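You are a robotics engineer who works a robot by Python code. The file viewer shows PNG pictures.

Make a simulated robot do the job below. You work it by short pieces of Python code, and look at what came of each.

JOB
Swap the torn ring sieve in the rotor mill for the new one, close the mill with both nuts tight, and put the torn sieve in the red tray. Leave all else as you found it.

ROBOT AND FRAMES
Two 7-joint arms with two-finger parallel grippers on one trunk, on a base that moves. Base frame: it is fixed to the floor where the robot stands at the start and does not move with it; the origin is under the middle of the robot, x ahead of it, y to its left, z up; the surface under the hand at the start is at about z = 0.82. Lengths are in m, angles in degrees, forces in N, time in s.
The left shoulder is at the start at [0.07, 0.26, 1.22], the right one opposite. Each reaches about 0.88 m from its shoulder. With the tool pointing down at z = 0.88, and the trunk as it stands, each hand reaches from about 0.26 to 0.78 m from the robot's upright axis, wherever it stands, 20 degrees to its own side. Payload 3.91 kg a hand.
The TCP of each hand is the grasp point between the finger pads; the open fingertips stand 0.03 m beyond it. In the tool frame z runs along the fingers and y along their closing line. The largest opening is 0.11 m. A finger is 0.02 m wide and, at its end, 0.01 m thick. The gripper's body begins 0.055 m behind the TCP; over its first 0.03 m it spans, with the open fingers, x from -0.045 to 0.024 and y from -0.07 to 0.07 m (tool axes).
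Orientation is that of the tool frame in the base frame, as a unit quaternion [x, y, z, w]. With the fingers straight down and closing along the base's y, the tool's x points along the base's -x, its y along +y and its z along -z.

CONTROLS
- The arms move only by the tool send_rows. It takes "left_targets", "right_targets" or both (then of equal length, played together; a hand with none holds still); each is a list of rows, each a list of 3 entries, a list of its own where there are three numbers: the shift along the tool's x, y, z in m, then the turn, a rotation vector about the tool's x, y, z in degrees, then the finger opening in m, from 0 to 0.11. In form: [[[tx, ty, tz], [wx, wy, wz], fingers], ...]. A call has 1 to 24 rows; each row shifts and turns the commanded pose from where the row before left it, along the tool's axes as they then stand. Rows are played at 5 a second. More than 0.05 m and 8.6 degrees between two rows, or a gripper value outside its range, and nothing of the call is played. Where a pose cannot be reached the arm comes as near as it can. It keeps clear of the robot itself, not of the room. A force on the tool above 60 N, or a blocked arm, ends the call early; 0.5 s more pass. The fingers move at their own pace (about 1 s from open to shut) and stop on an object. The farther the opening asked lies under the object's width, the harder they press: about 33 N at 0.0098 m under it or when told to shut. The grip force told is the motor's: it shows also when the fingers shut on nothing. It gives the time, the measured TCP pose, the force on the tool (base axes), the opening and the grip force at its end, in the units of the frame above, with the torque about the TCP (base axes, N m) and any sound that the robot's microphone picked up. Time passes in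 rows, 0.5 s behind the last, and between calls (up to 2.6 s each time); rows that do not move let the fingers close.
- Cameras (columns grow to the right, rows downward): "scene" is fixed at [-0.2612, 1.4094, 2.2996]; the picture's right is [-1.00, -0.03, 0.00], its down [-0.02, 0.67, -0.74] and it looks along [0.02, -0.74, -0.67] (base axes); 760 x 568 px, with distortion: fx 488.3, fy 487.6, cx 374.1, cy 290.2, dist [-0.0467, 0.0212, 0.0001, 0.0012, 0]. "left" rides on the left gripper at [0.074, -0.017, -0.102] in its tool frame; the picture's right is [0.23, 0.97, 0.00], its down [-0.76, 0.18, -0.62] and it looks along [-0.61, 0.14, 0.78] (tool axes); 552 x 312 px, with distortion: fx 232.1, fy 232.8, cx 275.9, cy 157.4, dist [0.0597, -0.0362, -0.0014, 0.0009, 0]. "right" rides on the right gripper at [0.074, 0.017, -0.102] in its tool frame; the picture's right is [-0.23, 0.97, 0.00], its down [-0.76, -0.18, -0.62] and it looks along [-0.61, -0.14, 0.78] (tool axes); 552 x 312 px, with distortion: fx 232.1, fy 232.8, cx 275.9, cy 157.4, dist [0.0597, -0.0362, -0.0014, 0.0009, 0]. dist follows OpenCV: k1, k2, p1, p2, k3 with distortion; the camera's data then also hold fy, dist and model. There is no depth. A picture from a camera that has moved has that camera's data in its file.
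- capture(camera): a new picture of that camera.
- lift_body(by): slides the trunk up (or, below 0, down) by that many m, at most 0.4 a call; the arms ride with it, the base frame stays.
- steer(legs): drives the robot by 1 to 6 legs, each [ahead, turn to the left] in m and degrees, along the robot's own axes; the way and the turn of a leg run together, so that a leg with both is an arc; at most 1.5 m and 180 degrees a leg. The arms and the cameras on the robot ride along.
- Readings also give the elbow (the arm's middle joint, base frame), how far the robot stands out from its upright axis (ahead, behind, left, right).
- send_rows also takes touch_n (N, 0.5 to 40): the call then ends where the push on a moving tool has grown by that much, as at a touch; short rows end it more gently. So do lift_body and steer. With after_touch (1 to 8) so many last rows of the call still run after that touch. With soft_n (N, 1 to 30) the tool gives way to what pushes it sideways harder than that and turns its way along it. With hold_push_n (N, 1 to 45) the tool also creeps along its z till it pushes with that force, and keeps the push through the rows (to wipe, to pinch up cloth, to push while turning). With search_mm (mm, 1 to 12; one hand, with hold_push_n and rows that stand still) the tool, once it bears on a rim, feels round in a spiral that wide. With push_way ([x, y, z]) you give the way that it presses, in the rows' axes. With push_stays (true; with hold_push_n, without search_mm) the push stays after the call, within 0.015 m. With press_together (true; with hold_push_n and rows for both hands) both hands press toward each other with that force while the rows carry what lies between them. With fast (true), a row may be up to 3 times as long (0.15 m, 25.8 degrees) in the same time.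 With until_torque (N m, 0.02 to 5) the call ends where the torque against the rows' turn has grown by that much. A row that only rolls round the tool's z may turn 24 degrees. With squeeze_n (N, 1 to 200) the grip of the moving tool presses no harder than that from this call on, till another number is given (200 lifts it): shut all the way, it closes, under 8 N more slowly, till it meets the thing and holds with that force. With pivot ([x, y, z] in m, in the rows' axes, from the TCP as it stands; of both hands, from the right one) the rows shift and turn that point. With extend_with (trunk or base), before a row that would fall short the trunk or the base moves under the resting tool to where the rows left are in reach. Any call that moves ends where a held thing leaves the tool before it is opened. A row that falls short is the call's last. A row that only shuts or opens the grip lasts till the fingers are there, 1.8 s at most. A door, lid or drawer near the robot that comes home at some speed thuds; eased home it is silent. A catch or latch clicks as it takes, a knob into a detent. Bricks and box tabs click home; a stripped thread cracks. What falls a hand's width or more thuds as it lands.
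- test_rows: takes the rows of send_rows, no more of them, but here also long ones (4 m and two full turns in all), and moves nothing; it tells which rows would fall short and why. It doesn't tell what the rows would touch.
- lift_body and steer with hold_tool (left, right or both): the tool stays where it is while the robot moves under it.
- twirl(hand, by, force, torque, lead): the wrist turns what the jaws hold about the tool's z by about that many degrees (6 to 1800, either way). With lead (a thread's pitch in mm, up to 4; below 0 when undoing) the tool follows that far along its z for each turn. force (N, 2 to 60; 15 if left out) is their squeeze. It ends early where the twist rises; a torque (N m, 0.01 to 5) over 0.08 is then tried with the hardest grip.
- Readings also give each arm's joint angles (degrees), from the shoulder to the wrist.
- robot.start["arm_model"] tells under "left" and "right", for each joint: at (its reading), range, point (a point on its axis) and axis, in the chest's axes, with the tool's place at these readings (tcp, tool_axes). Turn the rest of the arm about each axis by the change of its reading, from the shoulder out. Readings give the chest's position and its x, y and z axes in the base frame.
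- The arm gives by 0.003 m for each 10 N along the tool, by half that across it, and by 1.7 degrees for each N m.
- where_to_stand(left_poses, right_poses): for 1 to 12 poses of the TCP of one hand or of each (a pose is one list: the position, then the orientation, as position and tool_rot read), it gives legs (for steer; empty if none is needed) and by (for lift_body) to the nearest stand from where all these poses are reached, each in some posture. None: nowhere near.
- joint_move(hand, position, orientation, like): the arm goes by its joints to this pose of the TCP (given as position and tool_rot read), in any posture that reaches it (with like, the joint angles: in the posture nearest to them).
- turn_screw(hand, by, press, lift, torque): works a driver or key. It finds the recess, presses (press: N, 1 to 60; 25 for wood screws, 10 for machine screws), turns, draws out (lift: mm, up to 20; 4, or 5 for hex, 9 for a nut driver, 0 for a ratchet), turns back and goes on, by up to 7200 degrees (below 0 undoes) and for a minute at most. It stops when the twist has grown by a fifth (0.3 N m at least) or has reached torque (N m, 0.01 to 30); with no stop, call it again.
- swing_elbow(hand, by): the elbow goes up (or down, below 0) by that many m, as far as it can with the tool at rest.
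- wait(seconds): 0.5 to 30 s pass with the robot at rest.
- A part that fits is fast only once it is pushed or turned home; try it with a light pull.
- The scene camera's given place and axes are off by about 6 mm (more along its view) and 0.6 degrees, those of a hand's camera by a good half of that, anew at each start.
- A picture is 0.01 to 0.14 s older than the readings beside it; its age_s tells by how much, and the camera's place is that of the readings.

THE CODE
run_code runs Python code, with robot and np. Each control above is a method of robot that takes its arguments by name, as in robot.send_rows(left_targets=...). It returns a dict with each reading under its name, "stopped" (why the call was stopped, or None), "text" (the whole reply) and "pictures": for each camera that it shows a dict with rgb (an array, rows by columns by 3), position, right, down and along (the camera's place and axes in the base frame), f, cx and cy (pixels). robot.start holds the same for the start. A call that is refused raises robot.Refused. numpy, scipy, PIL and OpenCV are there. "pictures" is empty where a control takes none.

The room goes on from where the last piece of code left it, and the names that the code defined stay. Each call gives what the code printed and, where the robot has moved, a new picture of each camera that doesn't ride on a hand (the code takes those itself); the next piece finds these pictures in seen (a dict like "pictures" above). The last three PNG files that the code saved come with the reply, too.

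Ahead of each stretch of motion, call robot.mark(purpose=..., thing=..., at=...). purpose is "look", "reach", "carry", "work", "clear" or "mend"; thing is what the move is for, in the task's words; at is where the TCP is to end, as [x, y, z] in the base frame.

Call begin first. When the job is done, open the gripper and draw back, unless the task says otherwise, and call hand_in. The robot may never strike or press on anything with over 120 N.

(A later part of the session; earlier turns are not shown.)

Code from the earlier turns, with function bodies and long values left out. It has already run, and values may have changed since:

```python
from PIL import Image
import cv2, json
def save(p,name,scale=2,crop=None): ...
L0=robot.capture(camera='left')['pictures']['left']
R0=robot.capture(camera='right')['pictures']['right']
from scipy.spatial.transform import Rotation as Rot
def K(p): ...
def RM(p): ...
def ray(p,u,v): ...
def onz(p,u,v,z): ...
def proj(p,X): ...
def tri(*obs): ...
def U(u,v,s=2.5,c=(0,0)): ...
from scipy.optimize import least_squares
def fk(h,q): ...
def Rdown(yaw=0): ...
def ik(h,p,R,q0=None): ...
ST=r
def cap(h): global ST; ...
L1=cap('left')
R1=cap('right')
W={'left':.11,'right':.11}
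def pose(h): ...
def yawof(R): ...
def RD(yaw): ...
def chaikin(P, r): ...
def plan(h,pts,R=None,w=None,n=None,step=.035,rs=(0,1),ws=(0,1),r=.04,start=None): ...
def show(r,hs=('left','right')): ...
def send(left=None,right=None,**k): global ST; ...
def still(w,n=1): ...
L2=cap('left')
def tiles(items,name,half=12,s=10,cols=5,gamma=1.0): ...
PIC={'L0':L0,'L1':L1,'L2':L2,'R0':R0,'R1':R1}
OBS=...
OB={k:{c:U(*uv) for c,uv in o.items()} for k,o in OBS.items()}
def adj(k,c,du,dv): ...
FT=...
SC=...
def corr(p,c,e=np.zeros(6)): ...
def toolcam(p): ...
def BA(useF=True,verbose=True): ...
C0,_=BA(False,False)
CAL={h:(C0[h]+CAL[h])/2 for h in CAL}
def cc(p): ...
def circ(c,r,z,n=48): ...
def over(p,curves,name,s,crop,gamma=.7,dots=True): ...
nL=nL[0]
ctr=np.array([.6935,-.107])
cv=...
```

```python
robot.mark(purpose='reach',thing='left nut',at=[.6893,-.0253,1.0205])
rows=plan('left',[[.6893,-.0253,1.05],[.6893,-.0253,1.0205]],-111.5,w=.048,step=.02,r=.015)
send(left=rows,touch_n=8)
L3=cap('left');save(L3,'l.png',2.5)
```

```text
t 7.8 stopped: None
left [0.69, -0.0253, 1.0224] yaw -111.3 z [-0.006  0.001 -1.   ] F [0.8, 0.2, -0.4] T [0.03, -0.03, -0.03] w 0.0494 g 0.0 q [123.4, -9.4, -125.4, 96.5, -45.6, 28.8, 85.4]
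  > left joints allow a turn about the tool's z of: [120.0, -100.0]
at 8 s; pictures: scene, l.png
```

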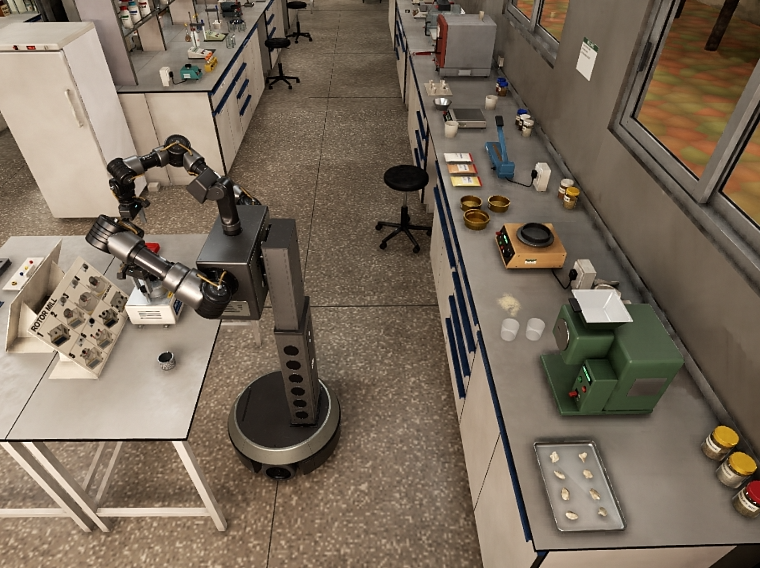

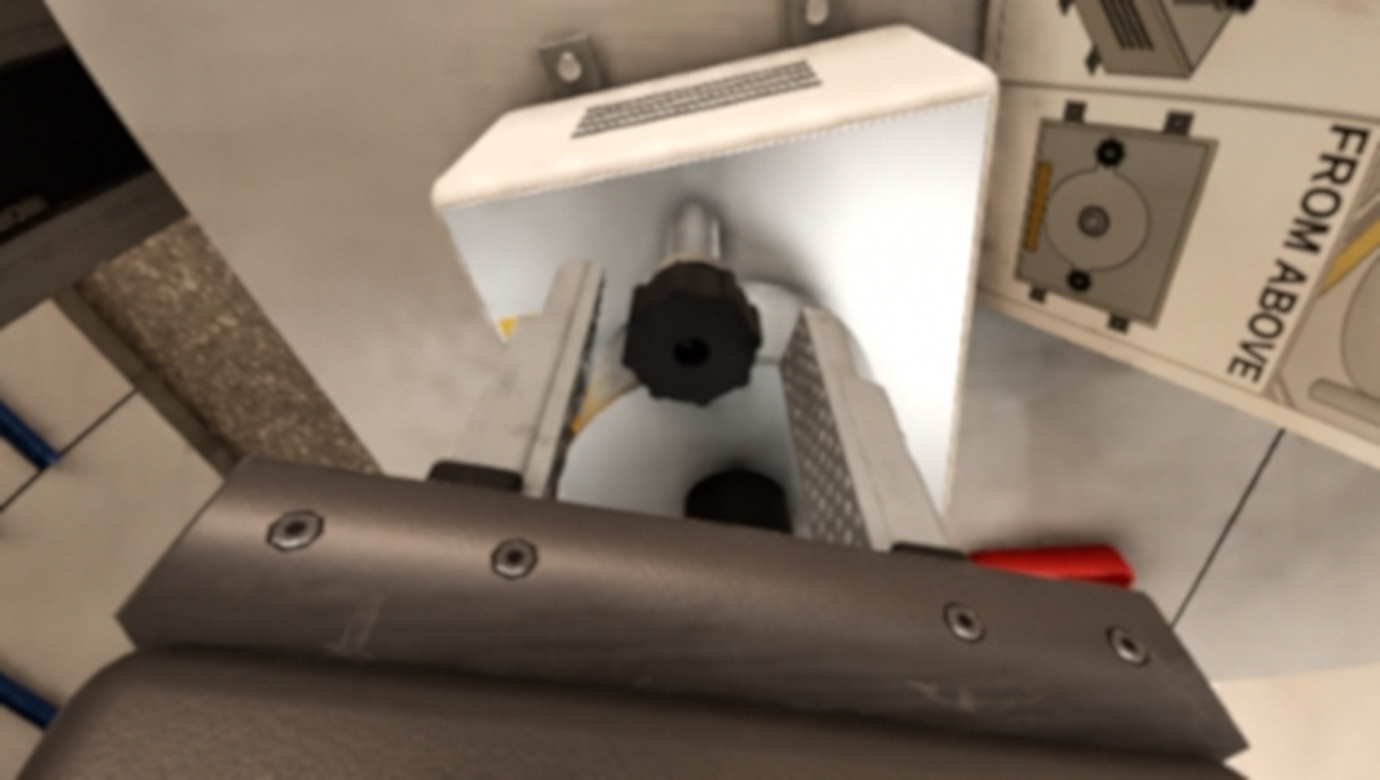

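```python
def mount(h):
    s=1 if h=='left' else -1
    al=np.array([-.6068,s*.1418,.7821]);al/=np.linalg.norm(al);ri=np.array([al[1],-al[0],0]);ri/=np.linalg.norm(ri)
    return np.array([.0741,-s*.0168,-.1024]),np.array([ri,np.cross(al,ri),al]).T
def settool(p):
    t,M=mount(p['hand']);Rt=Rot.from_matrix(RM(p)@M.T);p['tq']=Rt.as_quat();p['tp']=p['position']-Rt.apply(t);return p
def cap(h):
    p=robot.capture(camera=h)['pictures'][h]
    if h!='scene': p['w']=ST[h+'_width'];p['hand']=h;settool(p)
    return p
PIC['L3']=L3
for p in PIC.values(): settool(p)
print(L3['tp'],yawof(Rot.from_quat(L3['tq'])))
OB['nutL']['L3']=U(691,352);OB['cAbove']['L3']=U(1093,221);OB['cAboveN']['L3']=U(1109,153);OB['cAboveM']['L3']=U(1078,280);OB['boltLB']['L3']=U(817,10);OB['boltLF']={'L0':U(503,80),'L3':U(569,67)};OB['labA']['L3']=U(498,319)
C0,_=BA(False);C1,XP=BA();CAL={h:(C0[h]+C1[h])/2 for h in C0}
def intool(p,X): return Rot.from_quat(p['tq']).inv().apply(X-p['tp'])
print(intool(L3,onz(cc(L3),*U(691,352),1.0056)))
```

```text
[ 0.69076117 -0.02569664  1.02009747] -111.37359377078775
{'left': array([ 2.2, -1.9,  0.1,  3.4,  1.7,  1.1]), 'right': array([-1.1, -1.5, -0. ,  0.7, -3.5, -1.3])} [ 0.0061  0.03    0.0234  0.0495 -0.0608  0.0235  0.0262 -0.0608]
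[]
{'L0': [0.0, -0.0, 0.0], 'L1': [-0.3, 0.0, -0.0], 'L2': [0.6, -0.5, -0.3], 'R0': [-0.2, 0.2, -0.1], 'R1': [0.2, -0.3, 0.1], 'L3': [-0.3, 0.6, 0.3]}
{'nutL': [0.689, -0.0257, 1.0061], 'nutR': [0.6979, -0.1897, 1.0054], 'fun': [0.6927, -0.1079, 1.0142], 'labA': [0.6099, -0.0518, 0.9302], 'labB': [0.6252, -0.0512, 0.9304], 'labD': [0.6307, -0.17, 0.931], 'boltLB': [0.7478, 0.0172, 0.8225], 'boltRB': [0.7582, -0.2296, 0.8266], 'boltLF': [0.6374, 0.0119, 0.8233]}
{'left': array([ 0.6, -1.8,  1.8,  4.4,  4.4,  2.7]), 'right': array([-5.2, -1.9,  2.2, -1.8,  4.5, -2.3])} [ 0.0091  0.0283  0.0224  0.0452 -0.0645  0.0223  0.0249 -0.0644]
[(('tip', 'R1'), [-0.8, 0.3]), (('tip', 'R1'), [0.2, 1.2])]
{'L0': [-0.0, -0.2, 0.1], 'L1': [-0.4, -0.2, -0.1], 'L2': [0.8, -0.3, -0.3], 'R0': [-0.5, 0.3, 0.0], 'R1': [0.0, -0.3, -0.1], 'L3': [0.2, 0.7, 0.3]}
{'nutL': [0.6891, -0.0266, 1.0045], 'nutR': [0.6977, -0.1899, 1.004], 'fun': [0.6926, -0.1079, 1.0132], 'labA': [0.6102, -0.0522, 0.9291], 'labB': [0.6254, -0.0516, 0.9293], 'labD': [0.6307, -0.17, 0.9302], 'boltLB': [0.7479, 0.0165, 0.8207], 'boltRB': [0.7587, -0.2287, 0.8219], 'boltLF': [0.6375, 0.0114, 0.8216]}
[-0.0012482  -0.00108887  0.01450431]
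at 8 s; pictures: none, as the robot has not moved
```

```python
robot.mark(purpose='work',thing='left nut',at=[.6893,-.0258,1.03])
ST=robot.twirl(hand='left',by=-540,force=30,torque=1.5,lead=-1.25);show(ST,['left'])
L4=cap('left');save(L4,'l.png',2.5);print(L4['tp'])
```

```text
t 34.9 stopped: None
left [0.6882, -0.0256, 1.0237] yaw -110.8 z [ 0.005 -0.007 -1.   ] F [-0.1, 0.1, -1.3] T [-0.01, 0.03, 0.04] w 0.0448 g 0.0 q [108.0, -3.4, -101.5, 93.0, -76.0, 16.8, 75.8]
  > left_mean force: [-0.55, -0.01, -0.96]
  > right_mean force: [0.18, 0.62, 0.08]
  > fingers rolled: -540.0
  > strokes: 5
[ 0.68913103 -0.02745854  1.02316434]
at 35 s; pictures: scene, l.png
```

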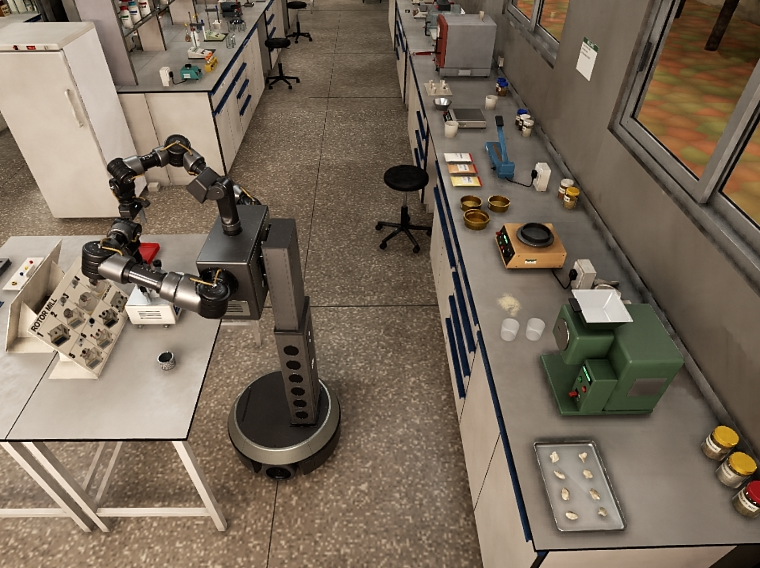

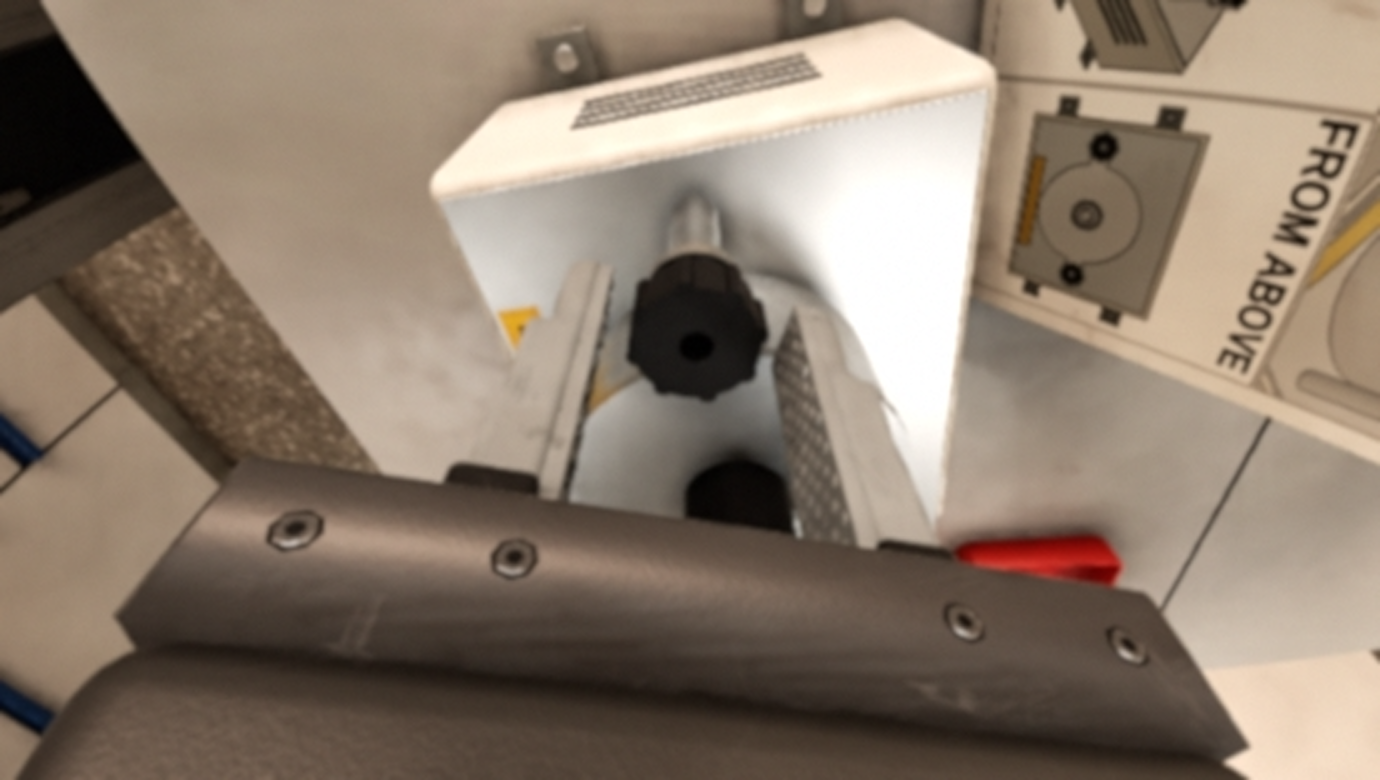

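```python
def zon(p,u,v,xy):
    o,d=ray(p,u,v);t=np.dot(np.array(xy)[:2]-o[:2],d[:2])/np.dot(d[:2],d[:2]);return (o+t*d).round(4)
print(zon(cc(L3),*U(691,352),nL),zon(cc(L4),*U(696,346),nL))
print(onz(cc(L3),*U(738,470),.985),onz(cc(L4),*U(737,460),.985))
a=L3['rgb'][70:215,230:330];b=L4['rgb'][70:215,230:330]
save({'rgb':(255*(np.hstack([a,b])/255.)**.5).astype(np.uint8)},'a.png',7)
```

```text
[ 0.6894 -0.0253  1.0073] [ 0.6894 -0.0253  1.0109]
[ 0.69572517 -0.08915121  0.985     ] [ 0.69495181 -0.09036785  0.985     ]
at 35 s; pictures: a.png
```

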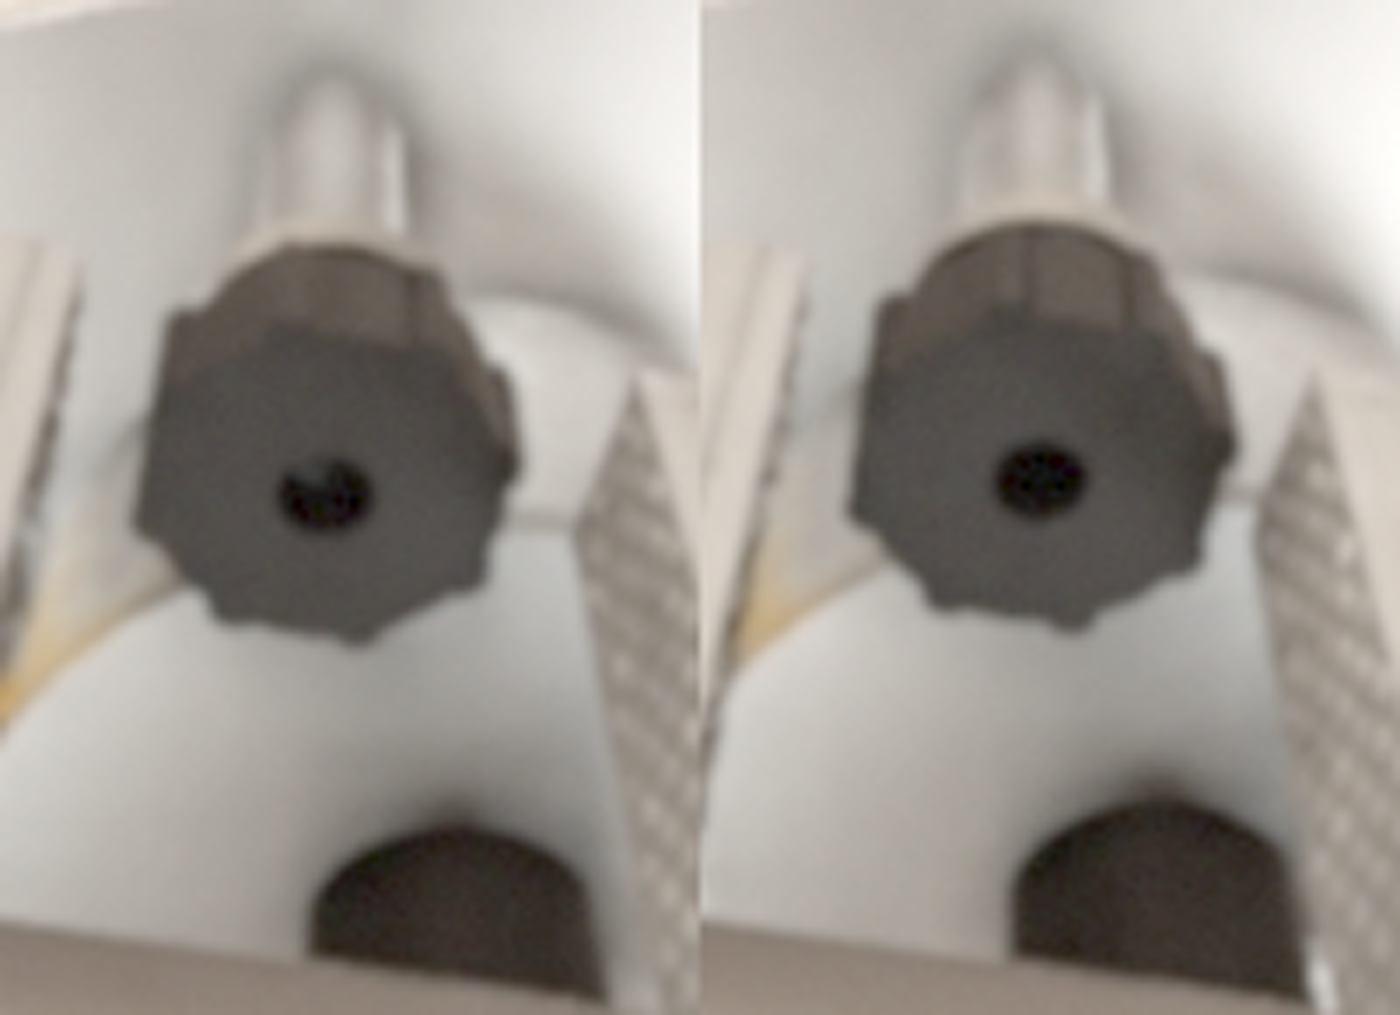

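```python
robot.mark(purpose='work',thing='left nut',at=[.6893,-.0258,1.035])
ST=robot.twirl(hand='left',by=-1800,force=20,torque=1.0,lead=-1.25);show(ST,['left'])
L5=cap('left');save(L5,'l.png',2.5);print(L5['tp'])
```

```text
t 59.7 stopped: it has come off its thread and is still held
left [0.6897, -0.0261, 1.0301] yaw -40.2 z [ 0.006  0.004 -1.   ] F [0.0, 0.8, -0.5] T [0.02, 0.02, 0.0] w 0.0289 g 18.7 q [107.8, -3.8, -100.2, 92.0, -78.3, 17.0, 145.6]
  > fingers rolled: -610.0
  > strokes: 4
  > stopped: it has come off its thread and is still held
[ 0.6900251  -0.02608844  1.03048189]
at 60 s; pictures: scene, l.png
```

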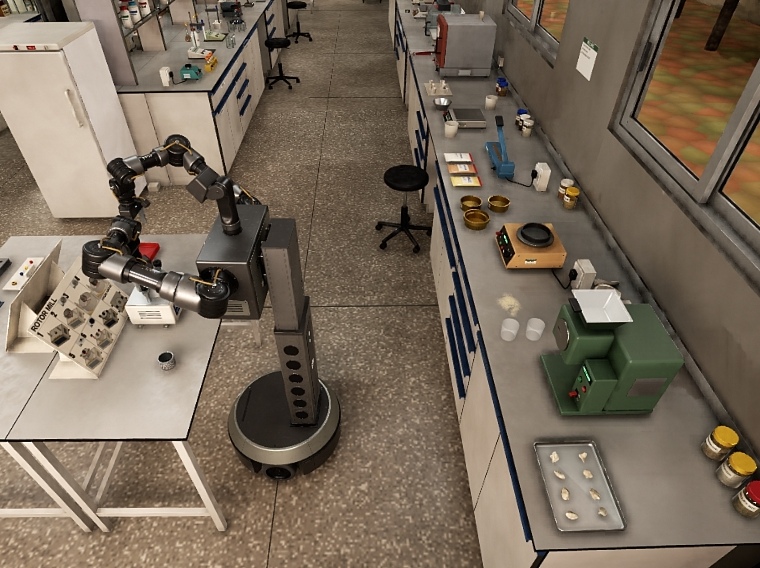

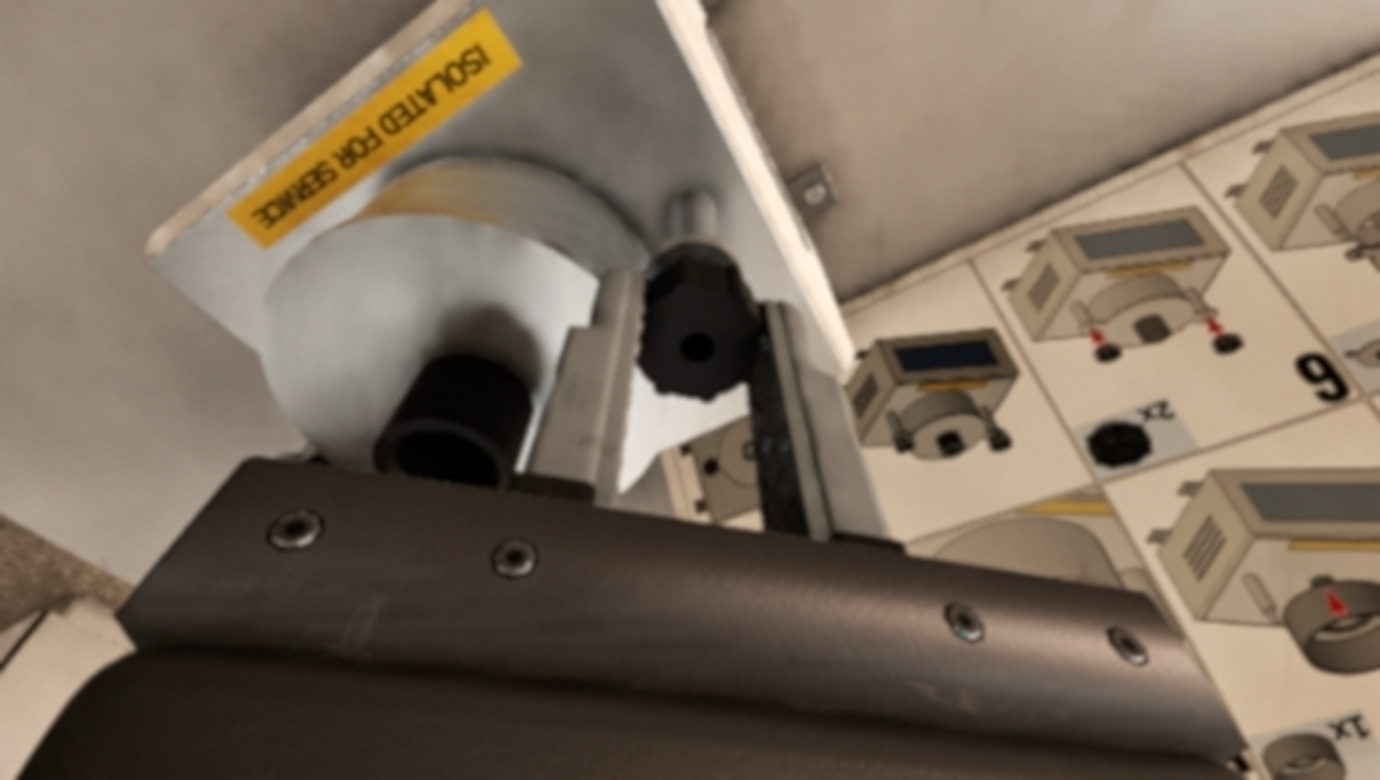

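```python
W['left']=0.0
pL=pose('left')[0];NL_off=pL.copy()
a=plan('left',[pL+[0,0,.05],[.68,.125,1.04],[.68,.125,.868]],-45,n=16,r=.05)
b=plan('right',[[.698,-.192,1.085]],80,w=.075,n=13);b=still(.11,3)+b
print(robot.test_rows(left_targets=a,right_targets=b)['text'])
print(np.array([r[0] for r in a]).round(3))
robot.mark(purpose='carry',thing='left nut',at=[.68,.125,.855])
send(left=a,right=b,squeeze_n=20)
L6=cap('left');R2=cap('right');save(L6,'l.png',2.5);save(R2,'r.png',2.5)
```

```text
every row is in reach
[[-0.     0.    -0.009]
 [ 0.     0.001 -0.02 ]
 [ 0.013  0.013 -0.012]
 [ 0.017  0.017  0.003]
 [ 0.017  0.017  0.006]
 [ 0.017  0.017  0.006]
 [ 0.017  0.016  0.007]
 [ 0.015  0.014  0.013]
 [ 0.009  0.009  0.021]
 [ 0.003  0.003  0.024]
 [ 0.    -0.     0.025]
 [ 0.    -0.     0.025]
 [ 0.    -0.     0.025]
 [ 0.    -0.     0.025]
 [ 0.    -0.     0.018]
 [ 0.    -0.     0.007]]
t 63.4 stopped: None
left [0.6814, 0.1245, 0.8691] yaw -45.0 z [-0.004  0.006 -1.   ] F [0.2, 0.0, 0.6] T [-0.01, -0.02, 0.01] w 0.0289 g 18.6 q [96.2, 14.4, -118.9, 106.9, -62.5, -1.7, 135.5]
right [0.699, -0.1912, 1.085] yaw 79.8 z [ 0.006 -0.001 -1.   ] F [-0.4, -0.3, 0.1] T [0.03, -0.02, -0.02] w 0.075 g 0.0 q [127.9, 24.1, -121.7, 113.8, -63.0, 25.2, 96.5]
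  > left joints allow a turn about the tool's z of: [310.0, -40.0]
  > right joints allow a turn about the tool's z of: [70.0, -270.0]
at 63 s; pictures: scene, l.png, r.png
```

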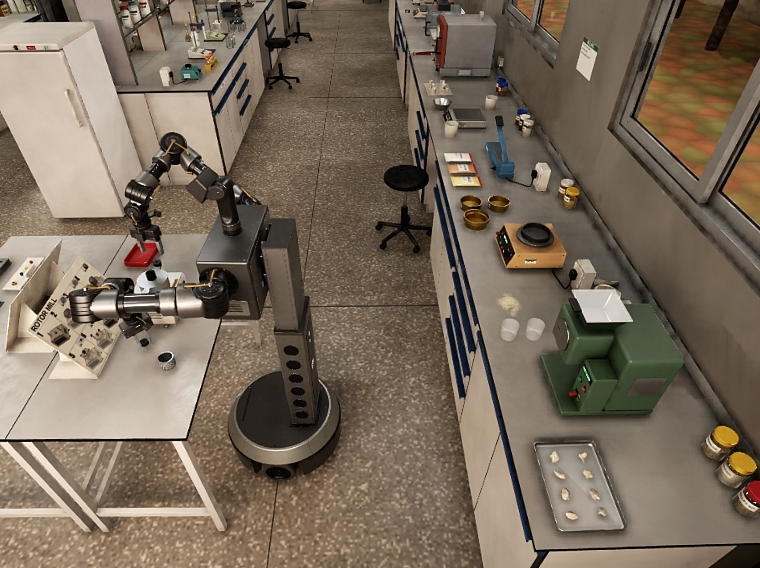

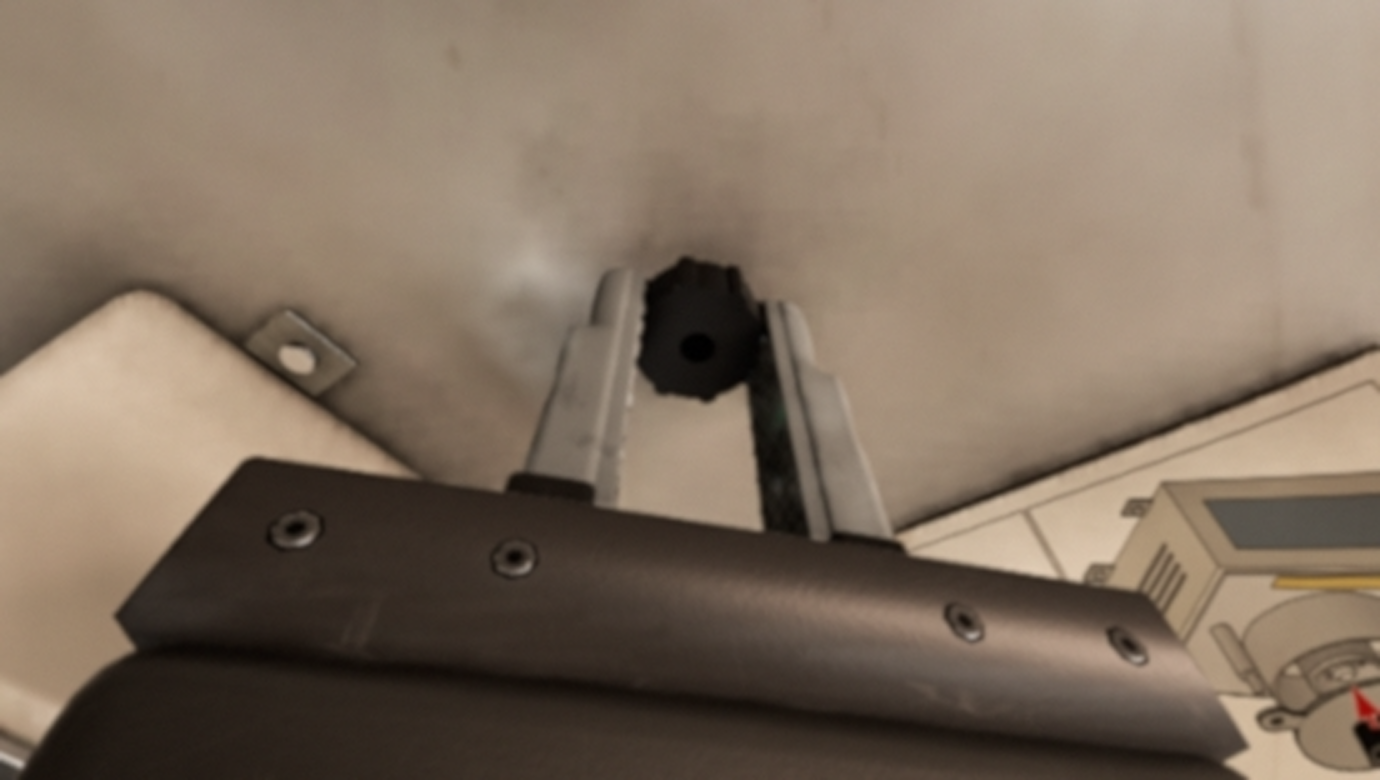

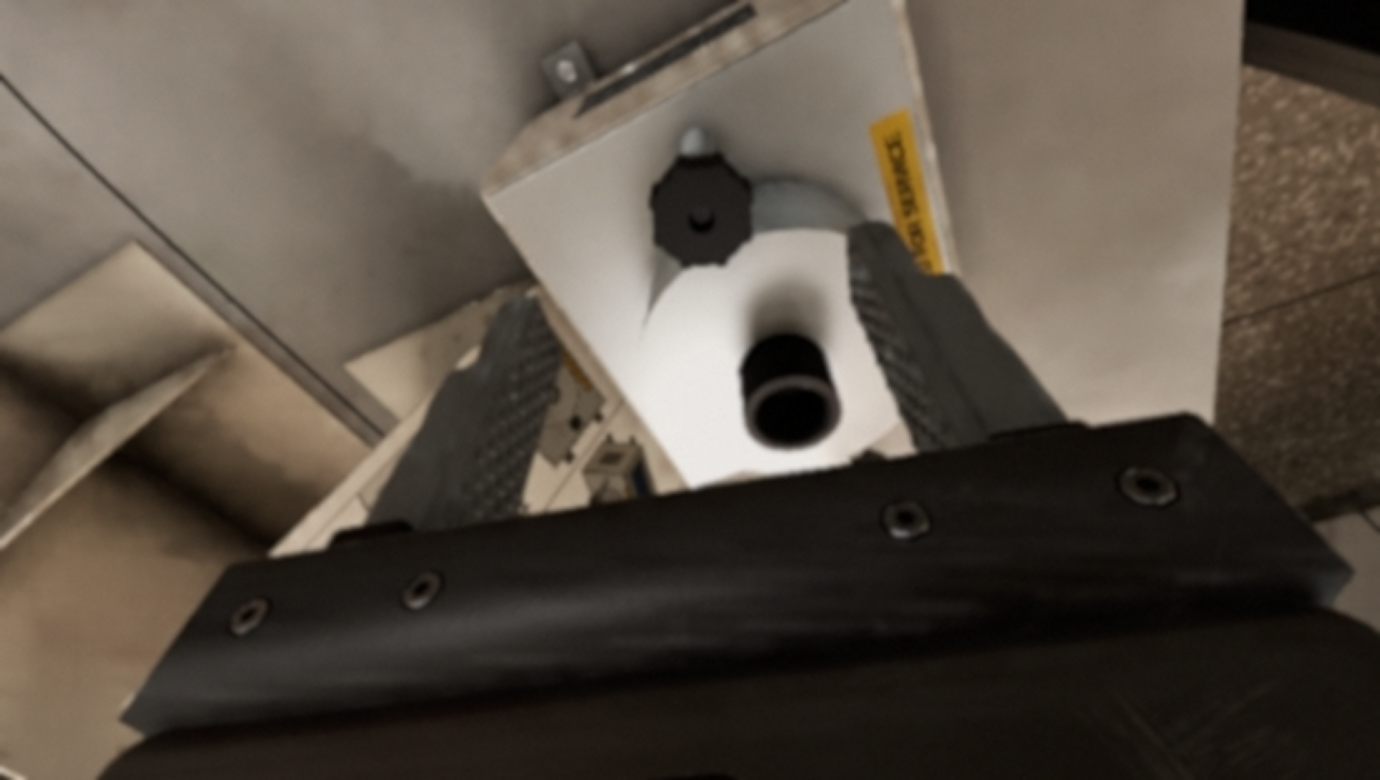

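```python
robot.mark(purpose='carry',thing='left nut',at=[.68,.125,.853])
send(left=[[[0,0,.003],[0,0,0],0.0] for _ in range(9)],touch_n=3)
PIC.update(R2=R2,L5=L5,L6=L6)
new={'nutR':{'R2':(701,219)},'fun':{'R2':(793,413)},'labD':{'R2':(868,126),'L5':(266,251)},'labC':{'R2':(907,107),'L5':(226,211),'R0':(917,177)},'boltRB':{'R2':(569,70)},'cAboveN':{'R2':(576,423)},
'labA':{'L5':(486,7)},'labB':{'L5':(524,65)},'boltLB':{'L5':(815,191)},'cNut':{'L5':(1119,444)},'cFun':{'L5':(949,442)},'cAboveM':{'L5':(711,466)},'boltLF':{'L6':(297,359)}}
def addobs(new):
    for k,o in new.items():
        for c,uv in o.items(): OB.setdefault(k,{})[c]=U(*uv)
    tiles([(k+' '+c,PIC[c],*U(*uv)) for k,o in new.items() for c,uv in o.items()],'a.png',half=10,s=10,cols=7,gamma=.6)
addobs(new)
C0,_=BA(False);C1,XP=BA();CAL={h:(C0[h]+C1[h])/2 for h in C0}
over(cc(R2),[circ(XP['nutR'],.0175,1.005),circ(XP['fun'],.018,1.014)],'b.png',9,(240,40,380,200),.55)
```

```text
t 65.0 stopped: stopped in row 6 (left hand): the force on the tool changed by as much as was asked; the commanded pose now lies on the row's line, as far along as the tool got
left [0.6826, 0.1241, 0.857] yaw -45.0 z [ 0.003  0.001 -1.   ] F [0.7, 0.1, 1.3] T [0.02, -0.05, -0.03] w 0.0289 g 17.9 q [94.5, 14.0, -120.4, 105.7, -60.7, -3.6, 134.6]
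  > left joints allow a turn about the tool's z of: [310.0, -40.0]
  > stopped in row 6 (left hand): the force on the tool changed by as much as was asked; the commanded pose now lies on the row's line, as far along as the tool got
{'left': array([ 2.6, -2.1,  0.4,  3.3,  0.8,  3. ]), 'right': array([-3.6, -2. , -0.3, -1.5,  4.2, -2.6])} [ 0.0061  0.03    0.0233  0.0492 -0.0608  0.0234  0.026  -0.0609]
[]
{'L0': [0.2, 0.1, -0.0], 'L1': [-0.4, -0.1, -0.0], 'L2': [0.7, -0.7, -0.2], 'R0': [-0.1, 0.3, -0.1], 'R1': [0.3, -0.1, -0.0], 'L3': [-0.5, 0.3, 0.8], 'R2': [0.2, -0.1, 0.2], 'L5': [-0.7, 0.0, -0.2], 'L6': [0.2, 0.2, -0.2]}
{'nutL': [0.6887, -0.0259, 1.0059], 'nutR': [0.697, -0.1897, 1.0056], 'fun': [0.6923, -0.108, 1.0142], 'labA': [0.6094, -0.0517, 0.9304], 'labB': [0.6253, -0.0509, 0.9306], 'labD': [0.6306, -0.1703, 0.931], 'boltLB': [0.747, 0.0173, 0.8238], 'boltRB': [0.7577, -0.228, 0.8245], 'boltLF': [0.6372, 0.0121, 0.8261], 'labC': [0.6146, -0.171, 0.9298]}
{'left': array([ 0.9, -1.8,  1.7,  4.6,  3.7,  4.5]), 'right': array([-5.1, -1.8,  2. , -2. ,  6.2, -1.2])} [ 0.0092  0.0284  0.0223  0.0455 -0.0644  0.0222  0.025  -0.0643]
[(('tip', 'R1'), [-0.9, 0.4]), (('tip', 'R1'), [0.1, 1.3])]
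{'L0': [0.2, -0.1, -0.0], 'L1': [-0.4, -0.3, -0.1], 'L2': [0.9, -0.4, -0.3], 'R0': [-0.1, 0.6, 0.1], 'R1': [0.0, -0.1, -0.2], 'L3': [0.1, 0.6, 0.6], 'R2': [0.3, -0.5, 0.3], 'L5': [-1.0, 0.2, -0.2], 'L6': [-0.0, 0.1, -0.2]}
{'nutL': [0.6889, -0.0265, 1.0049], 'nutR': [0.6969, -0.1895, 1.0047], 'fun': [0.6925, -0.1082, 1.0131], 'labA': [0.6099, -0.0519, 0.9296], 'labB': [0.6257, -0.0512, 0.9298], 'labD': [0.6309, -0.1702, 0.9303], 'boltLB': [0.7472, 0.0168, 0.8225], 'boltRB': [0.7577, -0.2277, 0.8229], 'boltLF': [0.6376, 0.0118, 0.825], 'labC': [0.615, -0.1708, 0.9291]}
at 65 s; pictures: scene, a.png, b.png
```

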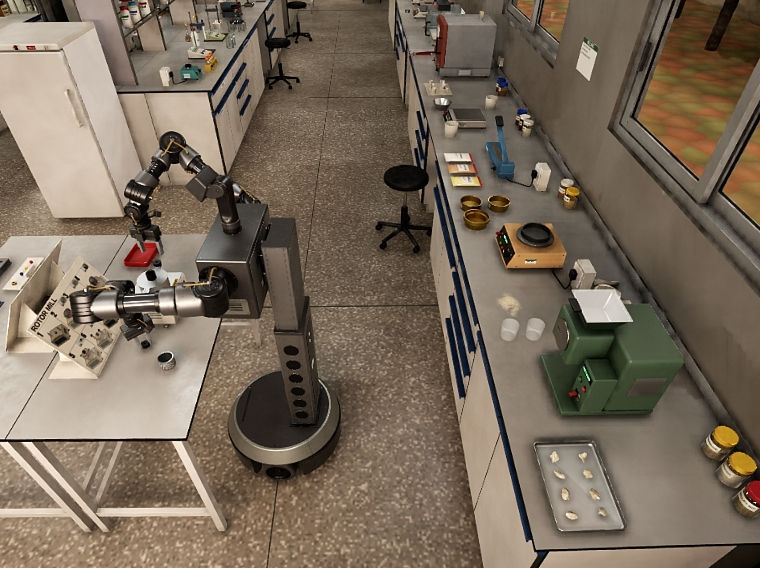

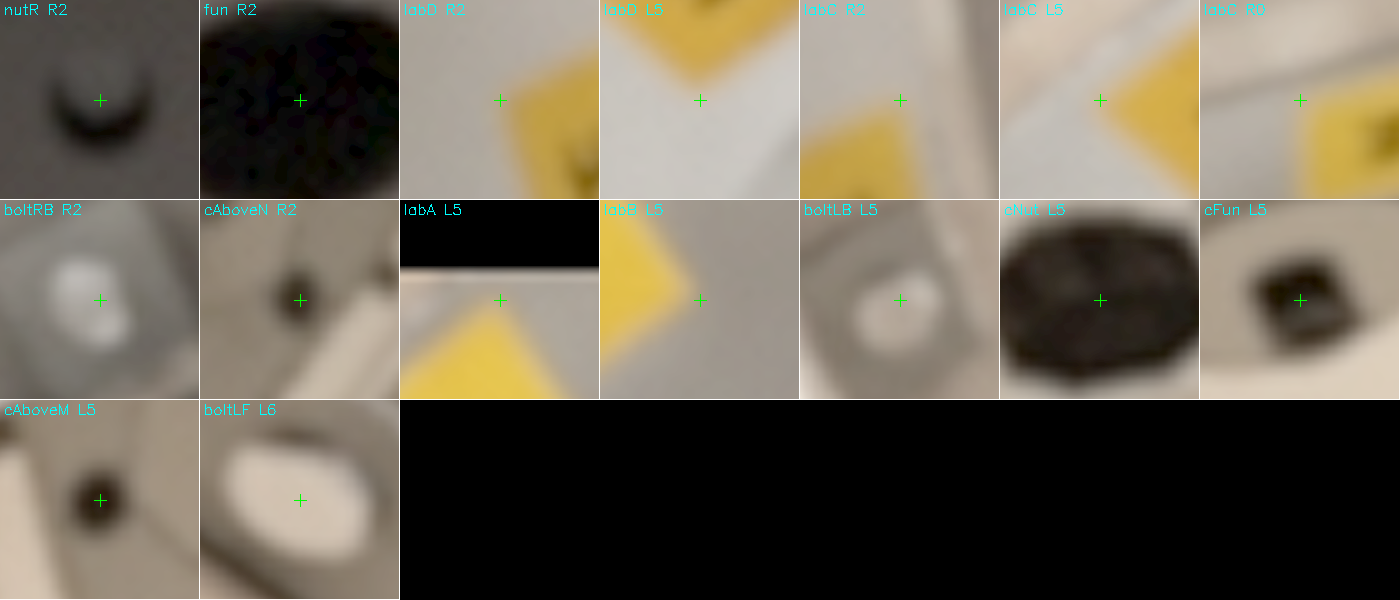

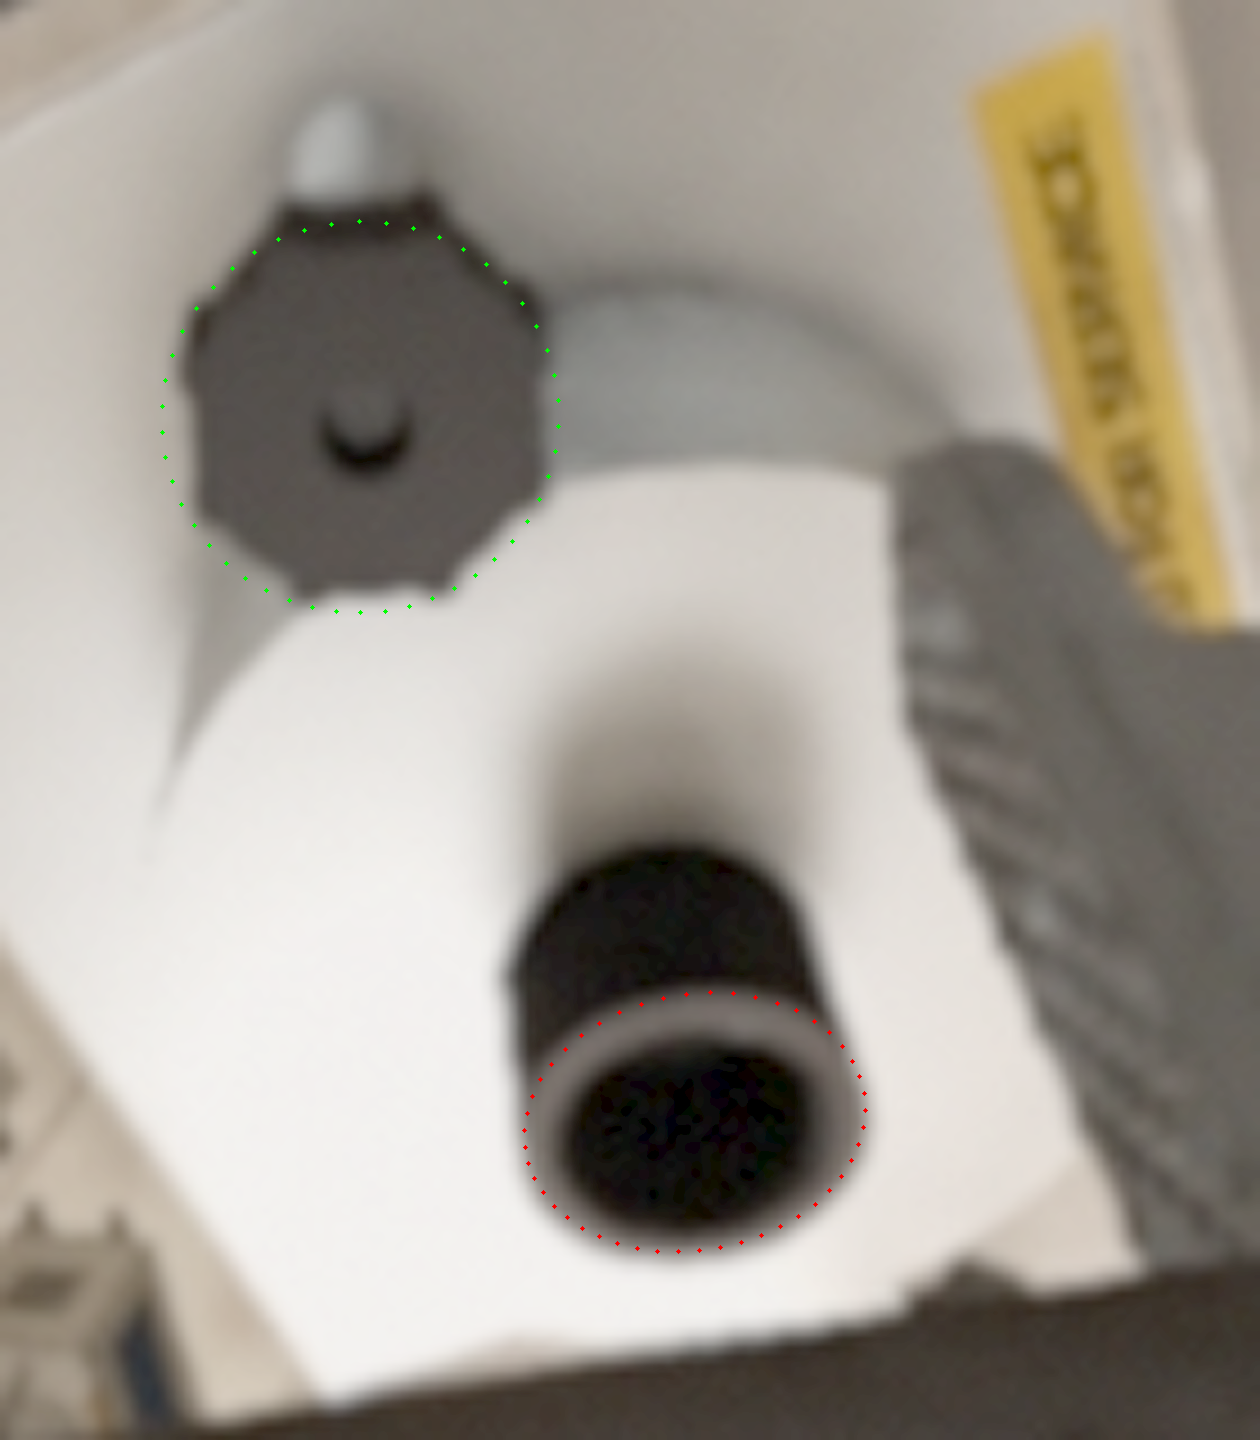

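```python
NL_table=(pose('left')[0].copy(),-45.0)
nR=np.array([.6968,-.1896,1.005])
an=[]
for uv in[(305,602),(445,595),(550,487),(200,510)]:
    d=onz(cc(R2),*U(*uv,9,(240,40)),1.005)-onz(cc(R2),*U(701,219),1.005);an.append(np.degrees(np.arctan2(d[1],d[0])))
print(an)
v=np.degrees(np.angle(np.mean(np.exp(8j*np.radians(an)))))/8
yR=v+22.5+45;print(v,yR)
ns=onz(cc(L0),*U(814,33),.866);print(ns)
robot.mark(purpose='clear',thing='left nut',at=[ns[0],ns[1],.96])
pL=pose('left')[0];W['left']=.05
a=still(.05,3)+plan('left',[pL+[0,0,.075],[ns[0],ns[1],.96]],-70,w=.095,n=11,ws=(.3,1),r=.04)
b=plan('right',[[nR[0],nR[1],1.05],[nR[0],nR[1],1.0205]],yR,w=.048,n=14,r=.015)
print(robot.test_rows(left_targets=a,right_targets=b)['text'])
send(left=a,right=b)
L7=cap('left');R3=cap('right');save(L7,'l.png',2.5);save(R3,'r.png',2.5)
```

```text
[np.float64(48.41097806282754), np.float64(92.67378283273993), np.float64(139.1744476240005), np.float64(3.2052225516685495)]
3.365951293372332 70.86595129337233
[0.55610782 0.21208405 0.866     ]
every row is in reach
t 69.0 stopped: None
left [0.5535, 0.2139, 0.9626] yaw -69.8 z [-0.013  0.006 -1.   ] F [0.1, 0.1, 0.3] T [-0.04, -0.05, 0.01] w 0.0961 g 0.0 q [125.5, 14.4, -146.6, 143.7, -35.2, -7.8, 126.7]
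right [0.6975, -0.1894, 1.0227] yaw 70.8 z [-0.003  0.005 -1.   ] F [0.4, -0.3, 0.7] T [-0.01, 0.01, 0.01] w 0.0472 g 0.1 q [119.5, 23.8, -123.2, 114.6, -60.4, 16.4, 106.4]
  > left joints allow a turn about the tool's z of: [290.0, 0.0]
  > right joints allow a turn about the tool's z of: [60.0, -280.0]
at 69 s; pictures: scene, l.png, r.png
```

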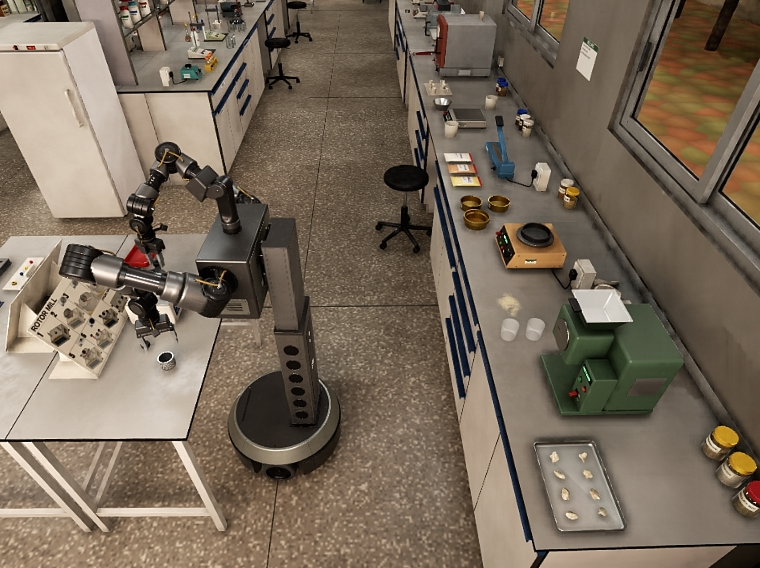

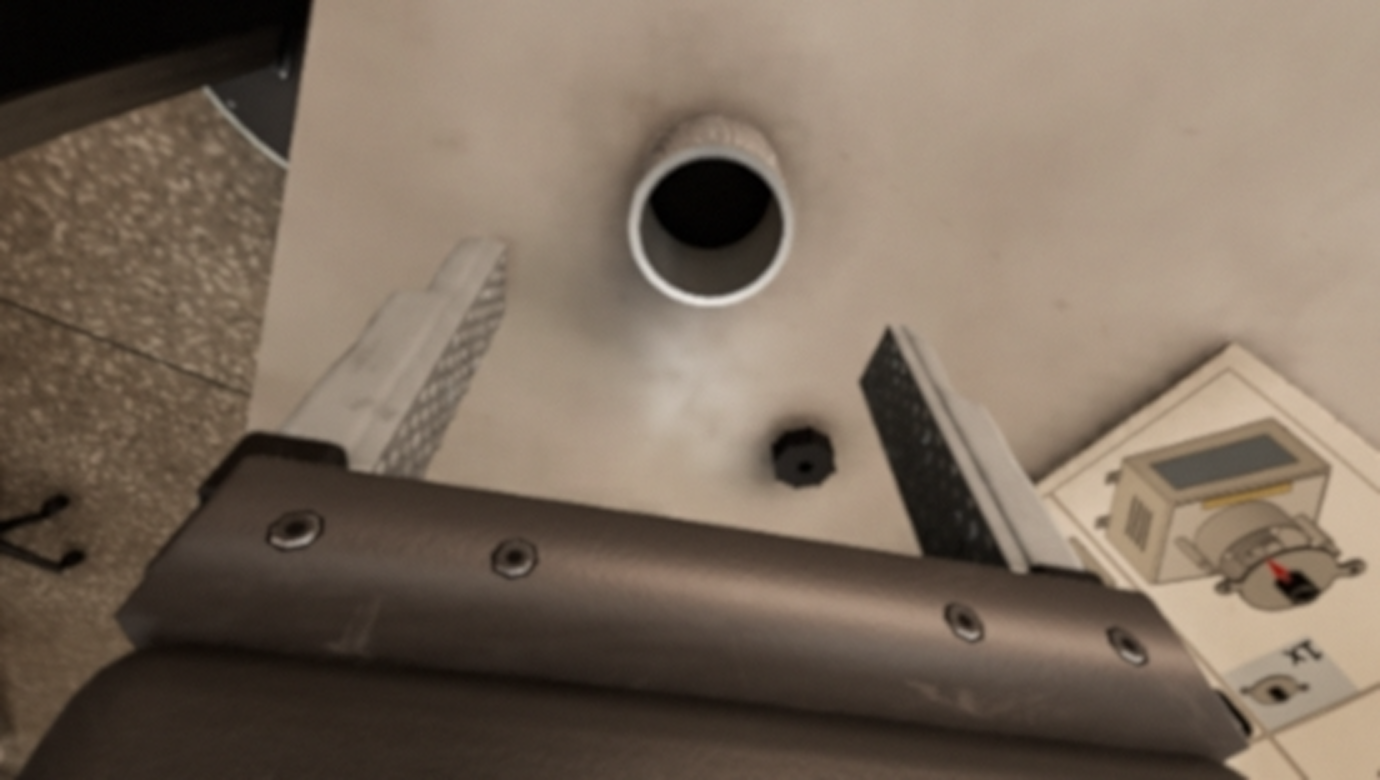

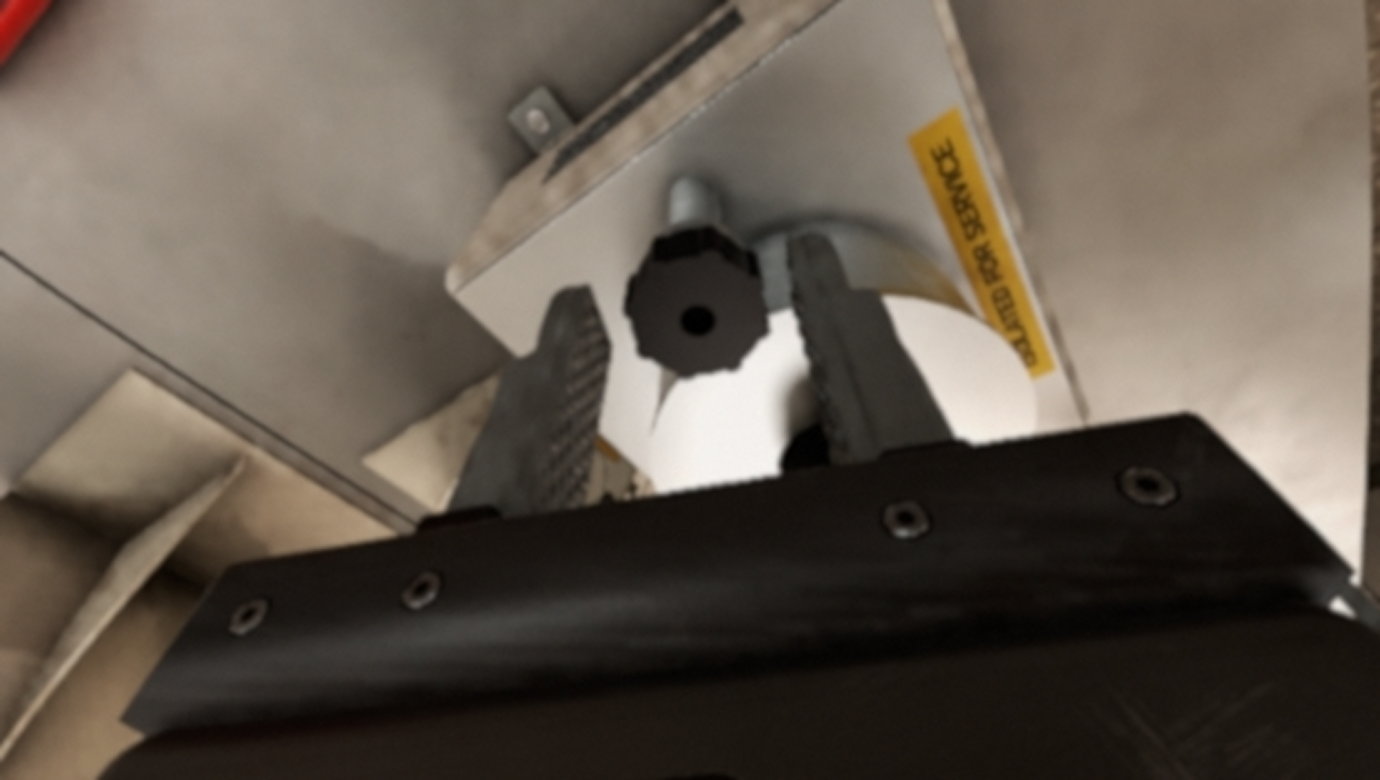

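```python
e=intool(R3,onz(cc(R3),*U(698,320),1.005));print(e,R3['tp'])
if np.hypot(*e[:2])<.002:
    robot.mark(purpose='work',thing='right nut',at=[nR[0],nR[1],1.03])
    ST=robot.twirl(hand='right',by=-1800,force=28,torque=1.5,lead=-1.25);show(ST,['right'])
    R4=cap('right');save(R4,'r.png',2.5);print(R4['tp'])
```

```text
[0.00044606 0.00071843 0.01623456] [ 0.69668482 -0.1883593   1.02123229]
t 108.6 stopped: it has come off its thread and is still held
right [0.6963, -0.1905, 1.031] yaw -29.5 z [ 0.005 -0.014 -1.   ] F [-0.3, 0.3, -0.2] T [-0.01, -0.02, 0.04] w 0.029 g 25.3 q [111.8, 27.0, -108.0, 114.0, -75.8, 14.2, -154.8]
  > fingers rolled: -1160.0
  > strokes: 7
  > stopped: it has come off its thread and is still held
[ 0.69841573 -0.18876604  1.03047086]
at 109 s; pictures: scene, r.png
```

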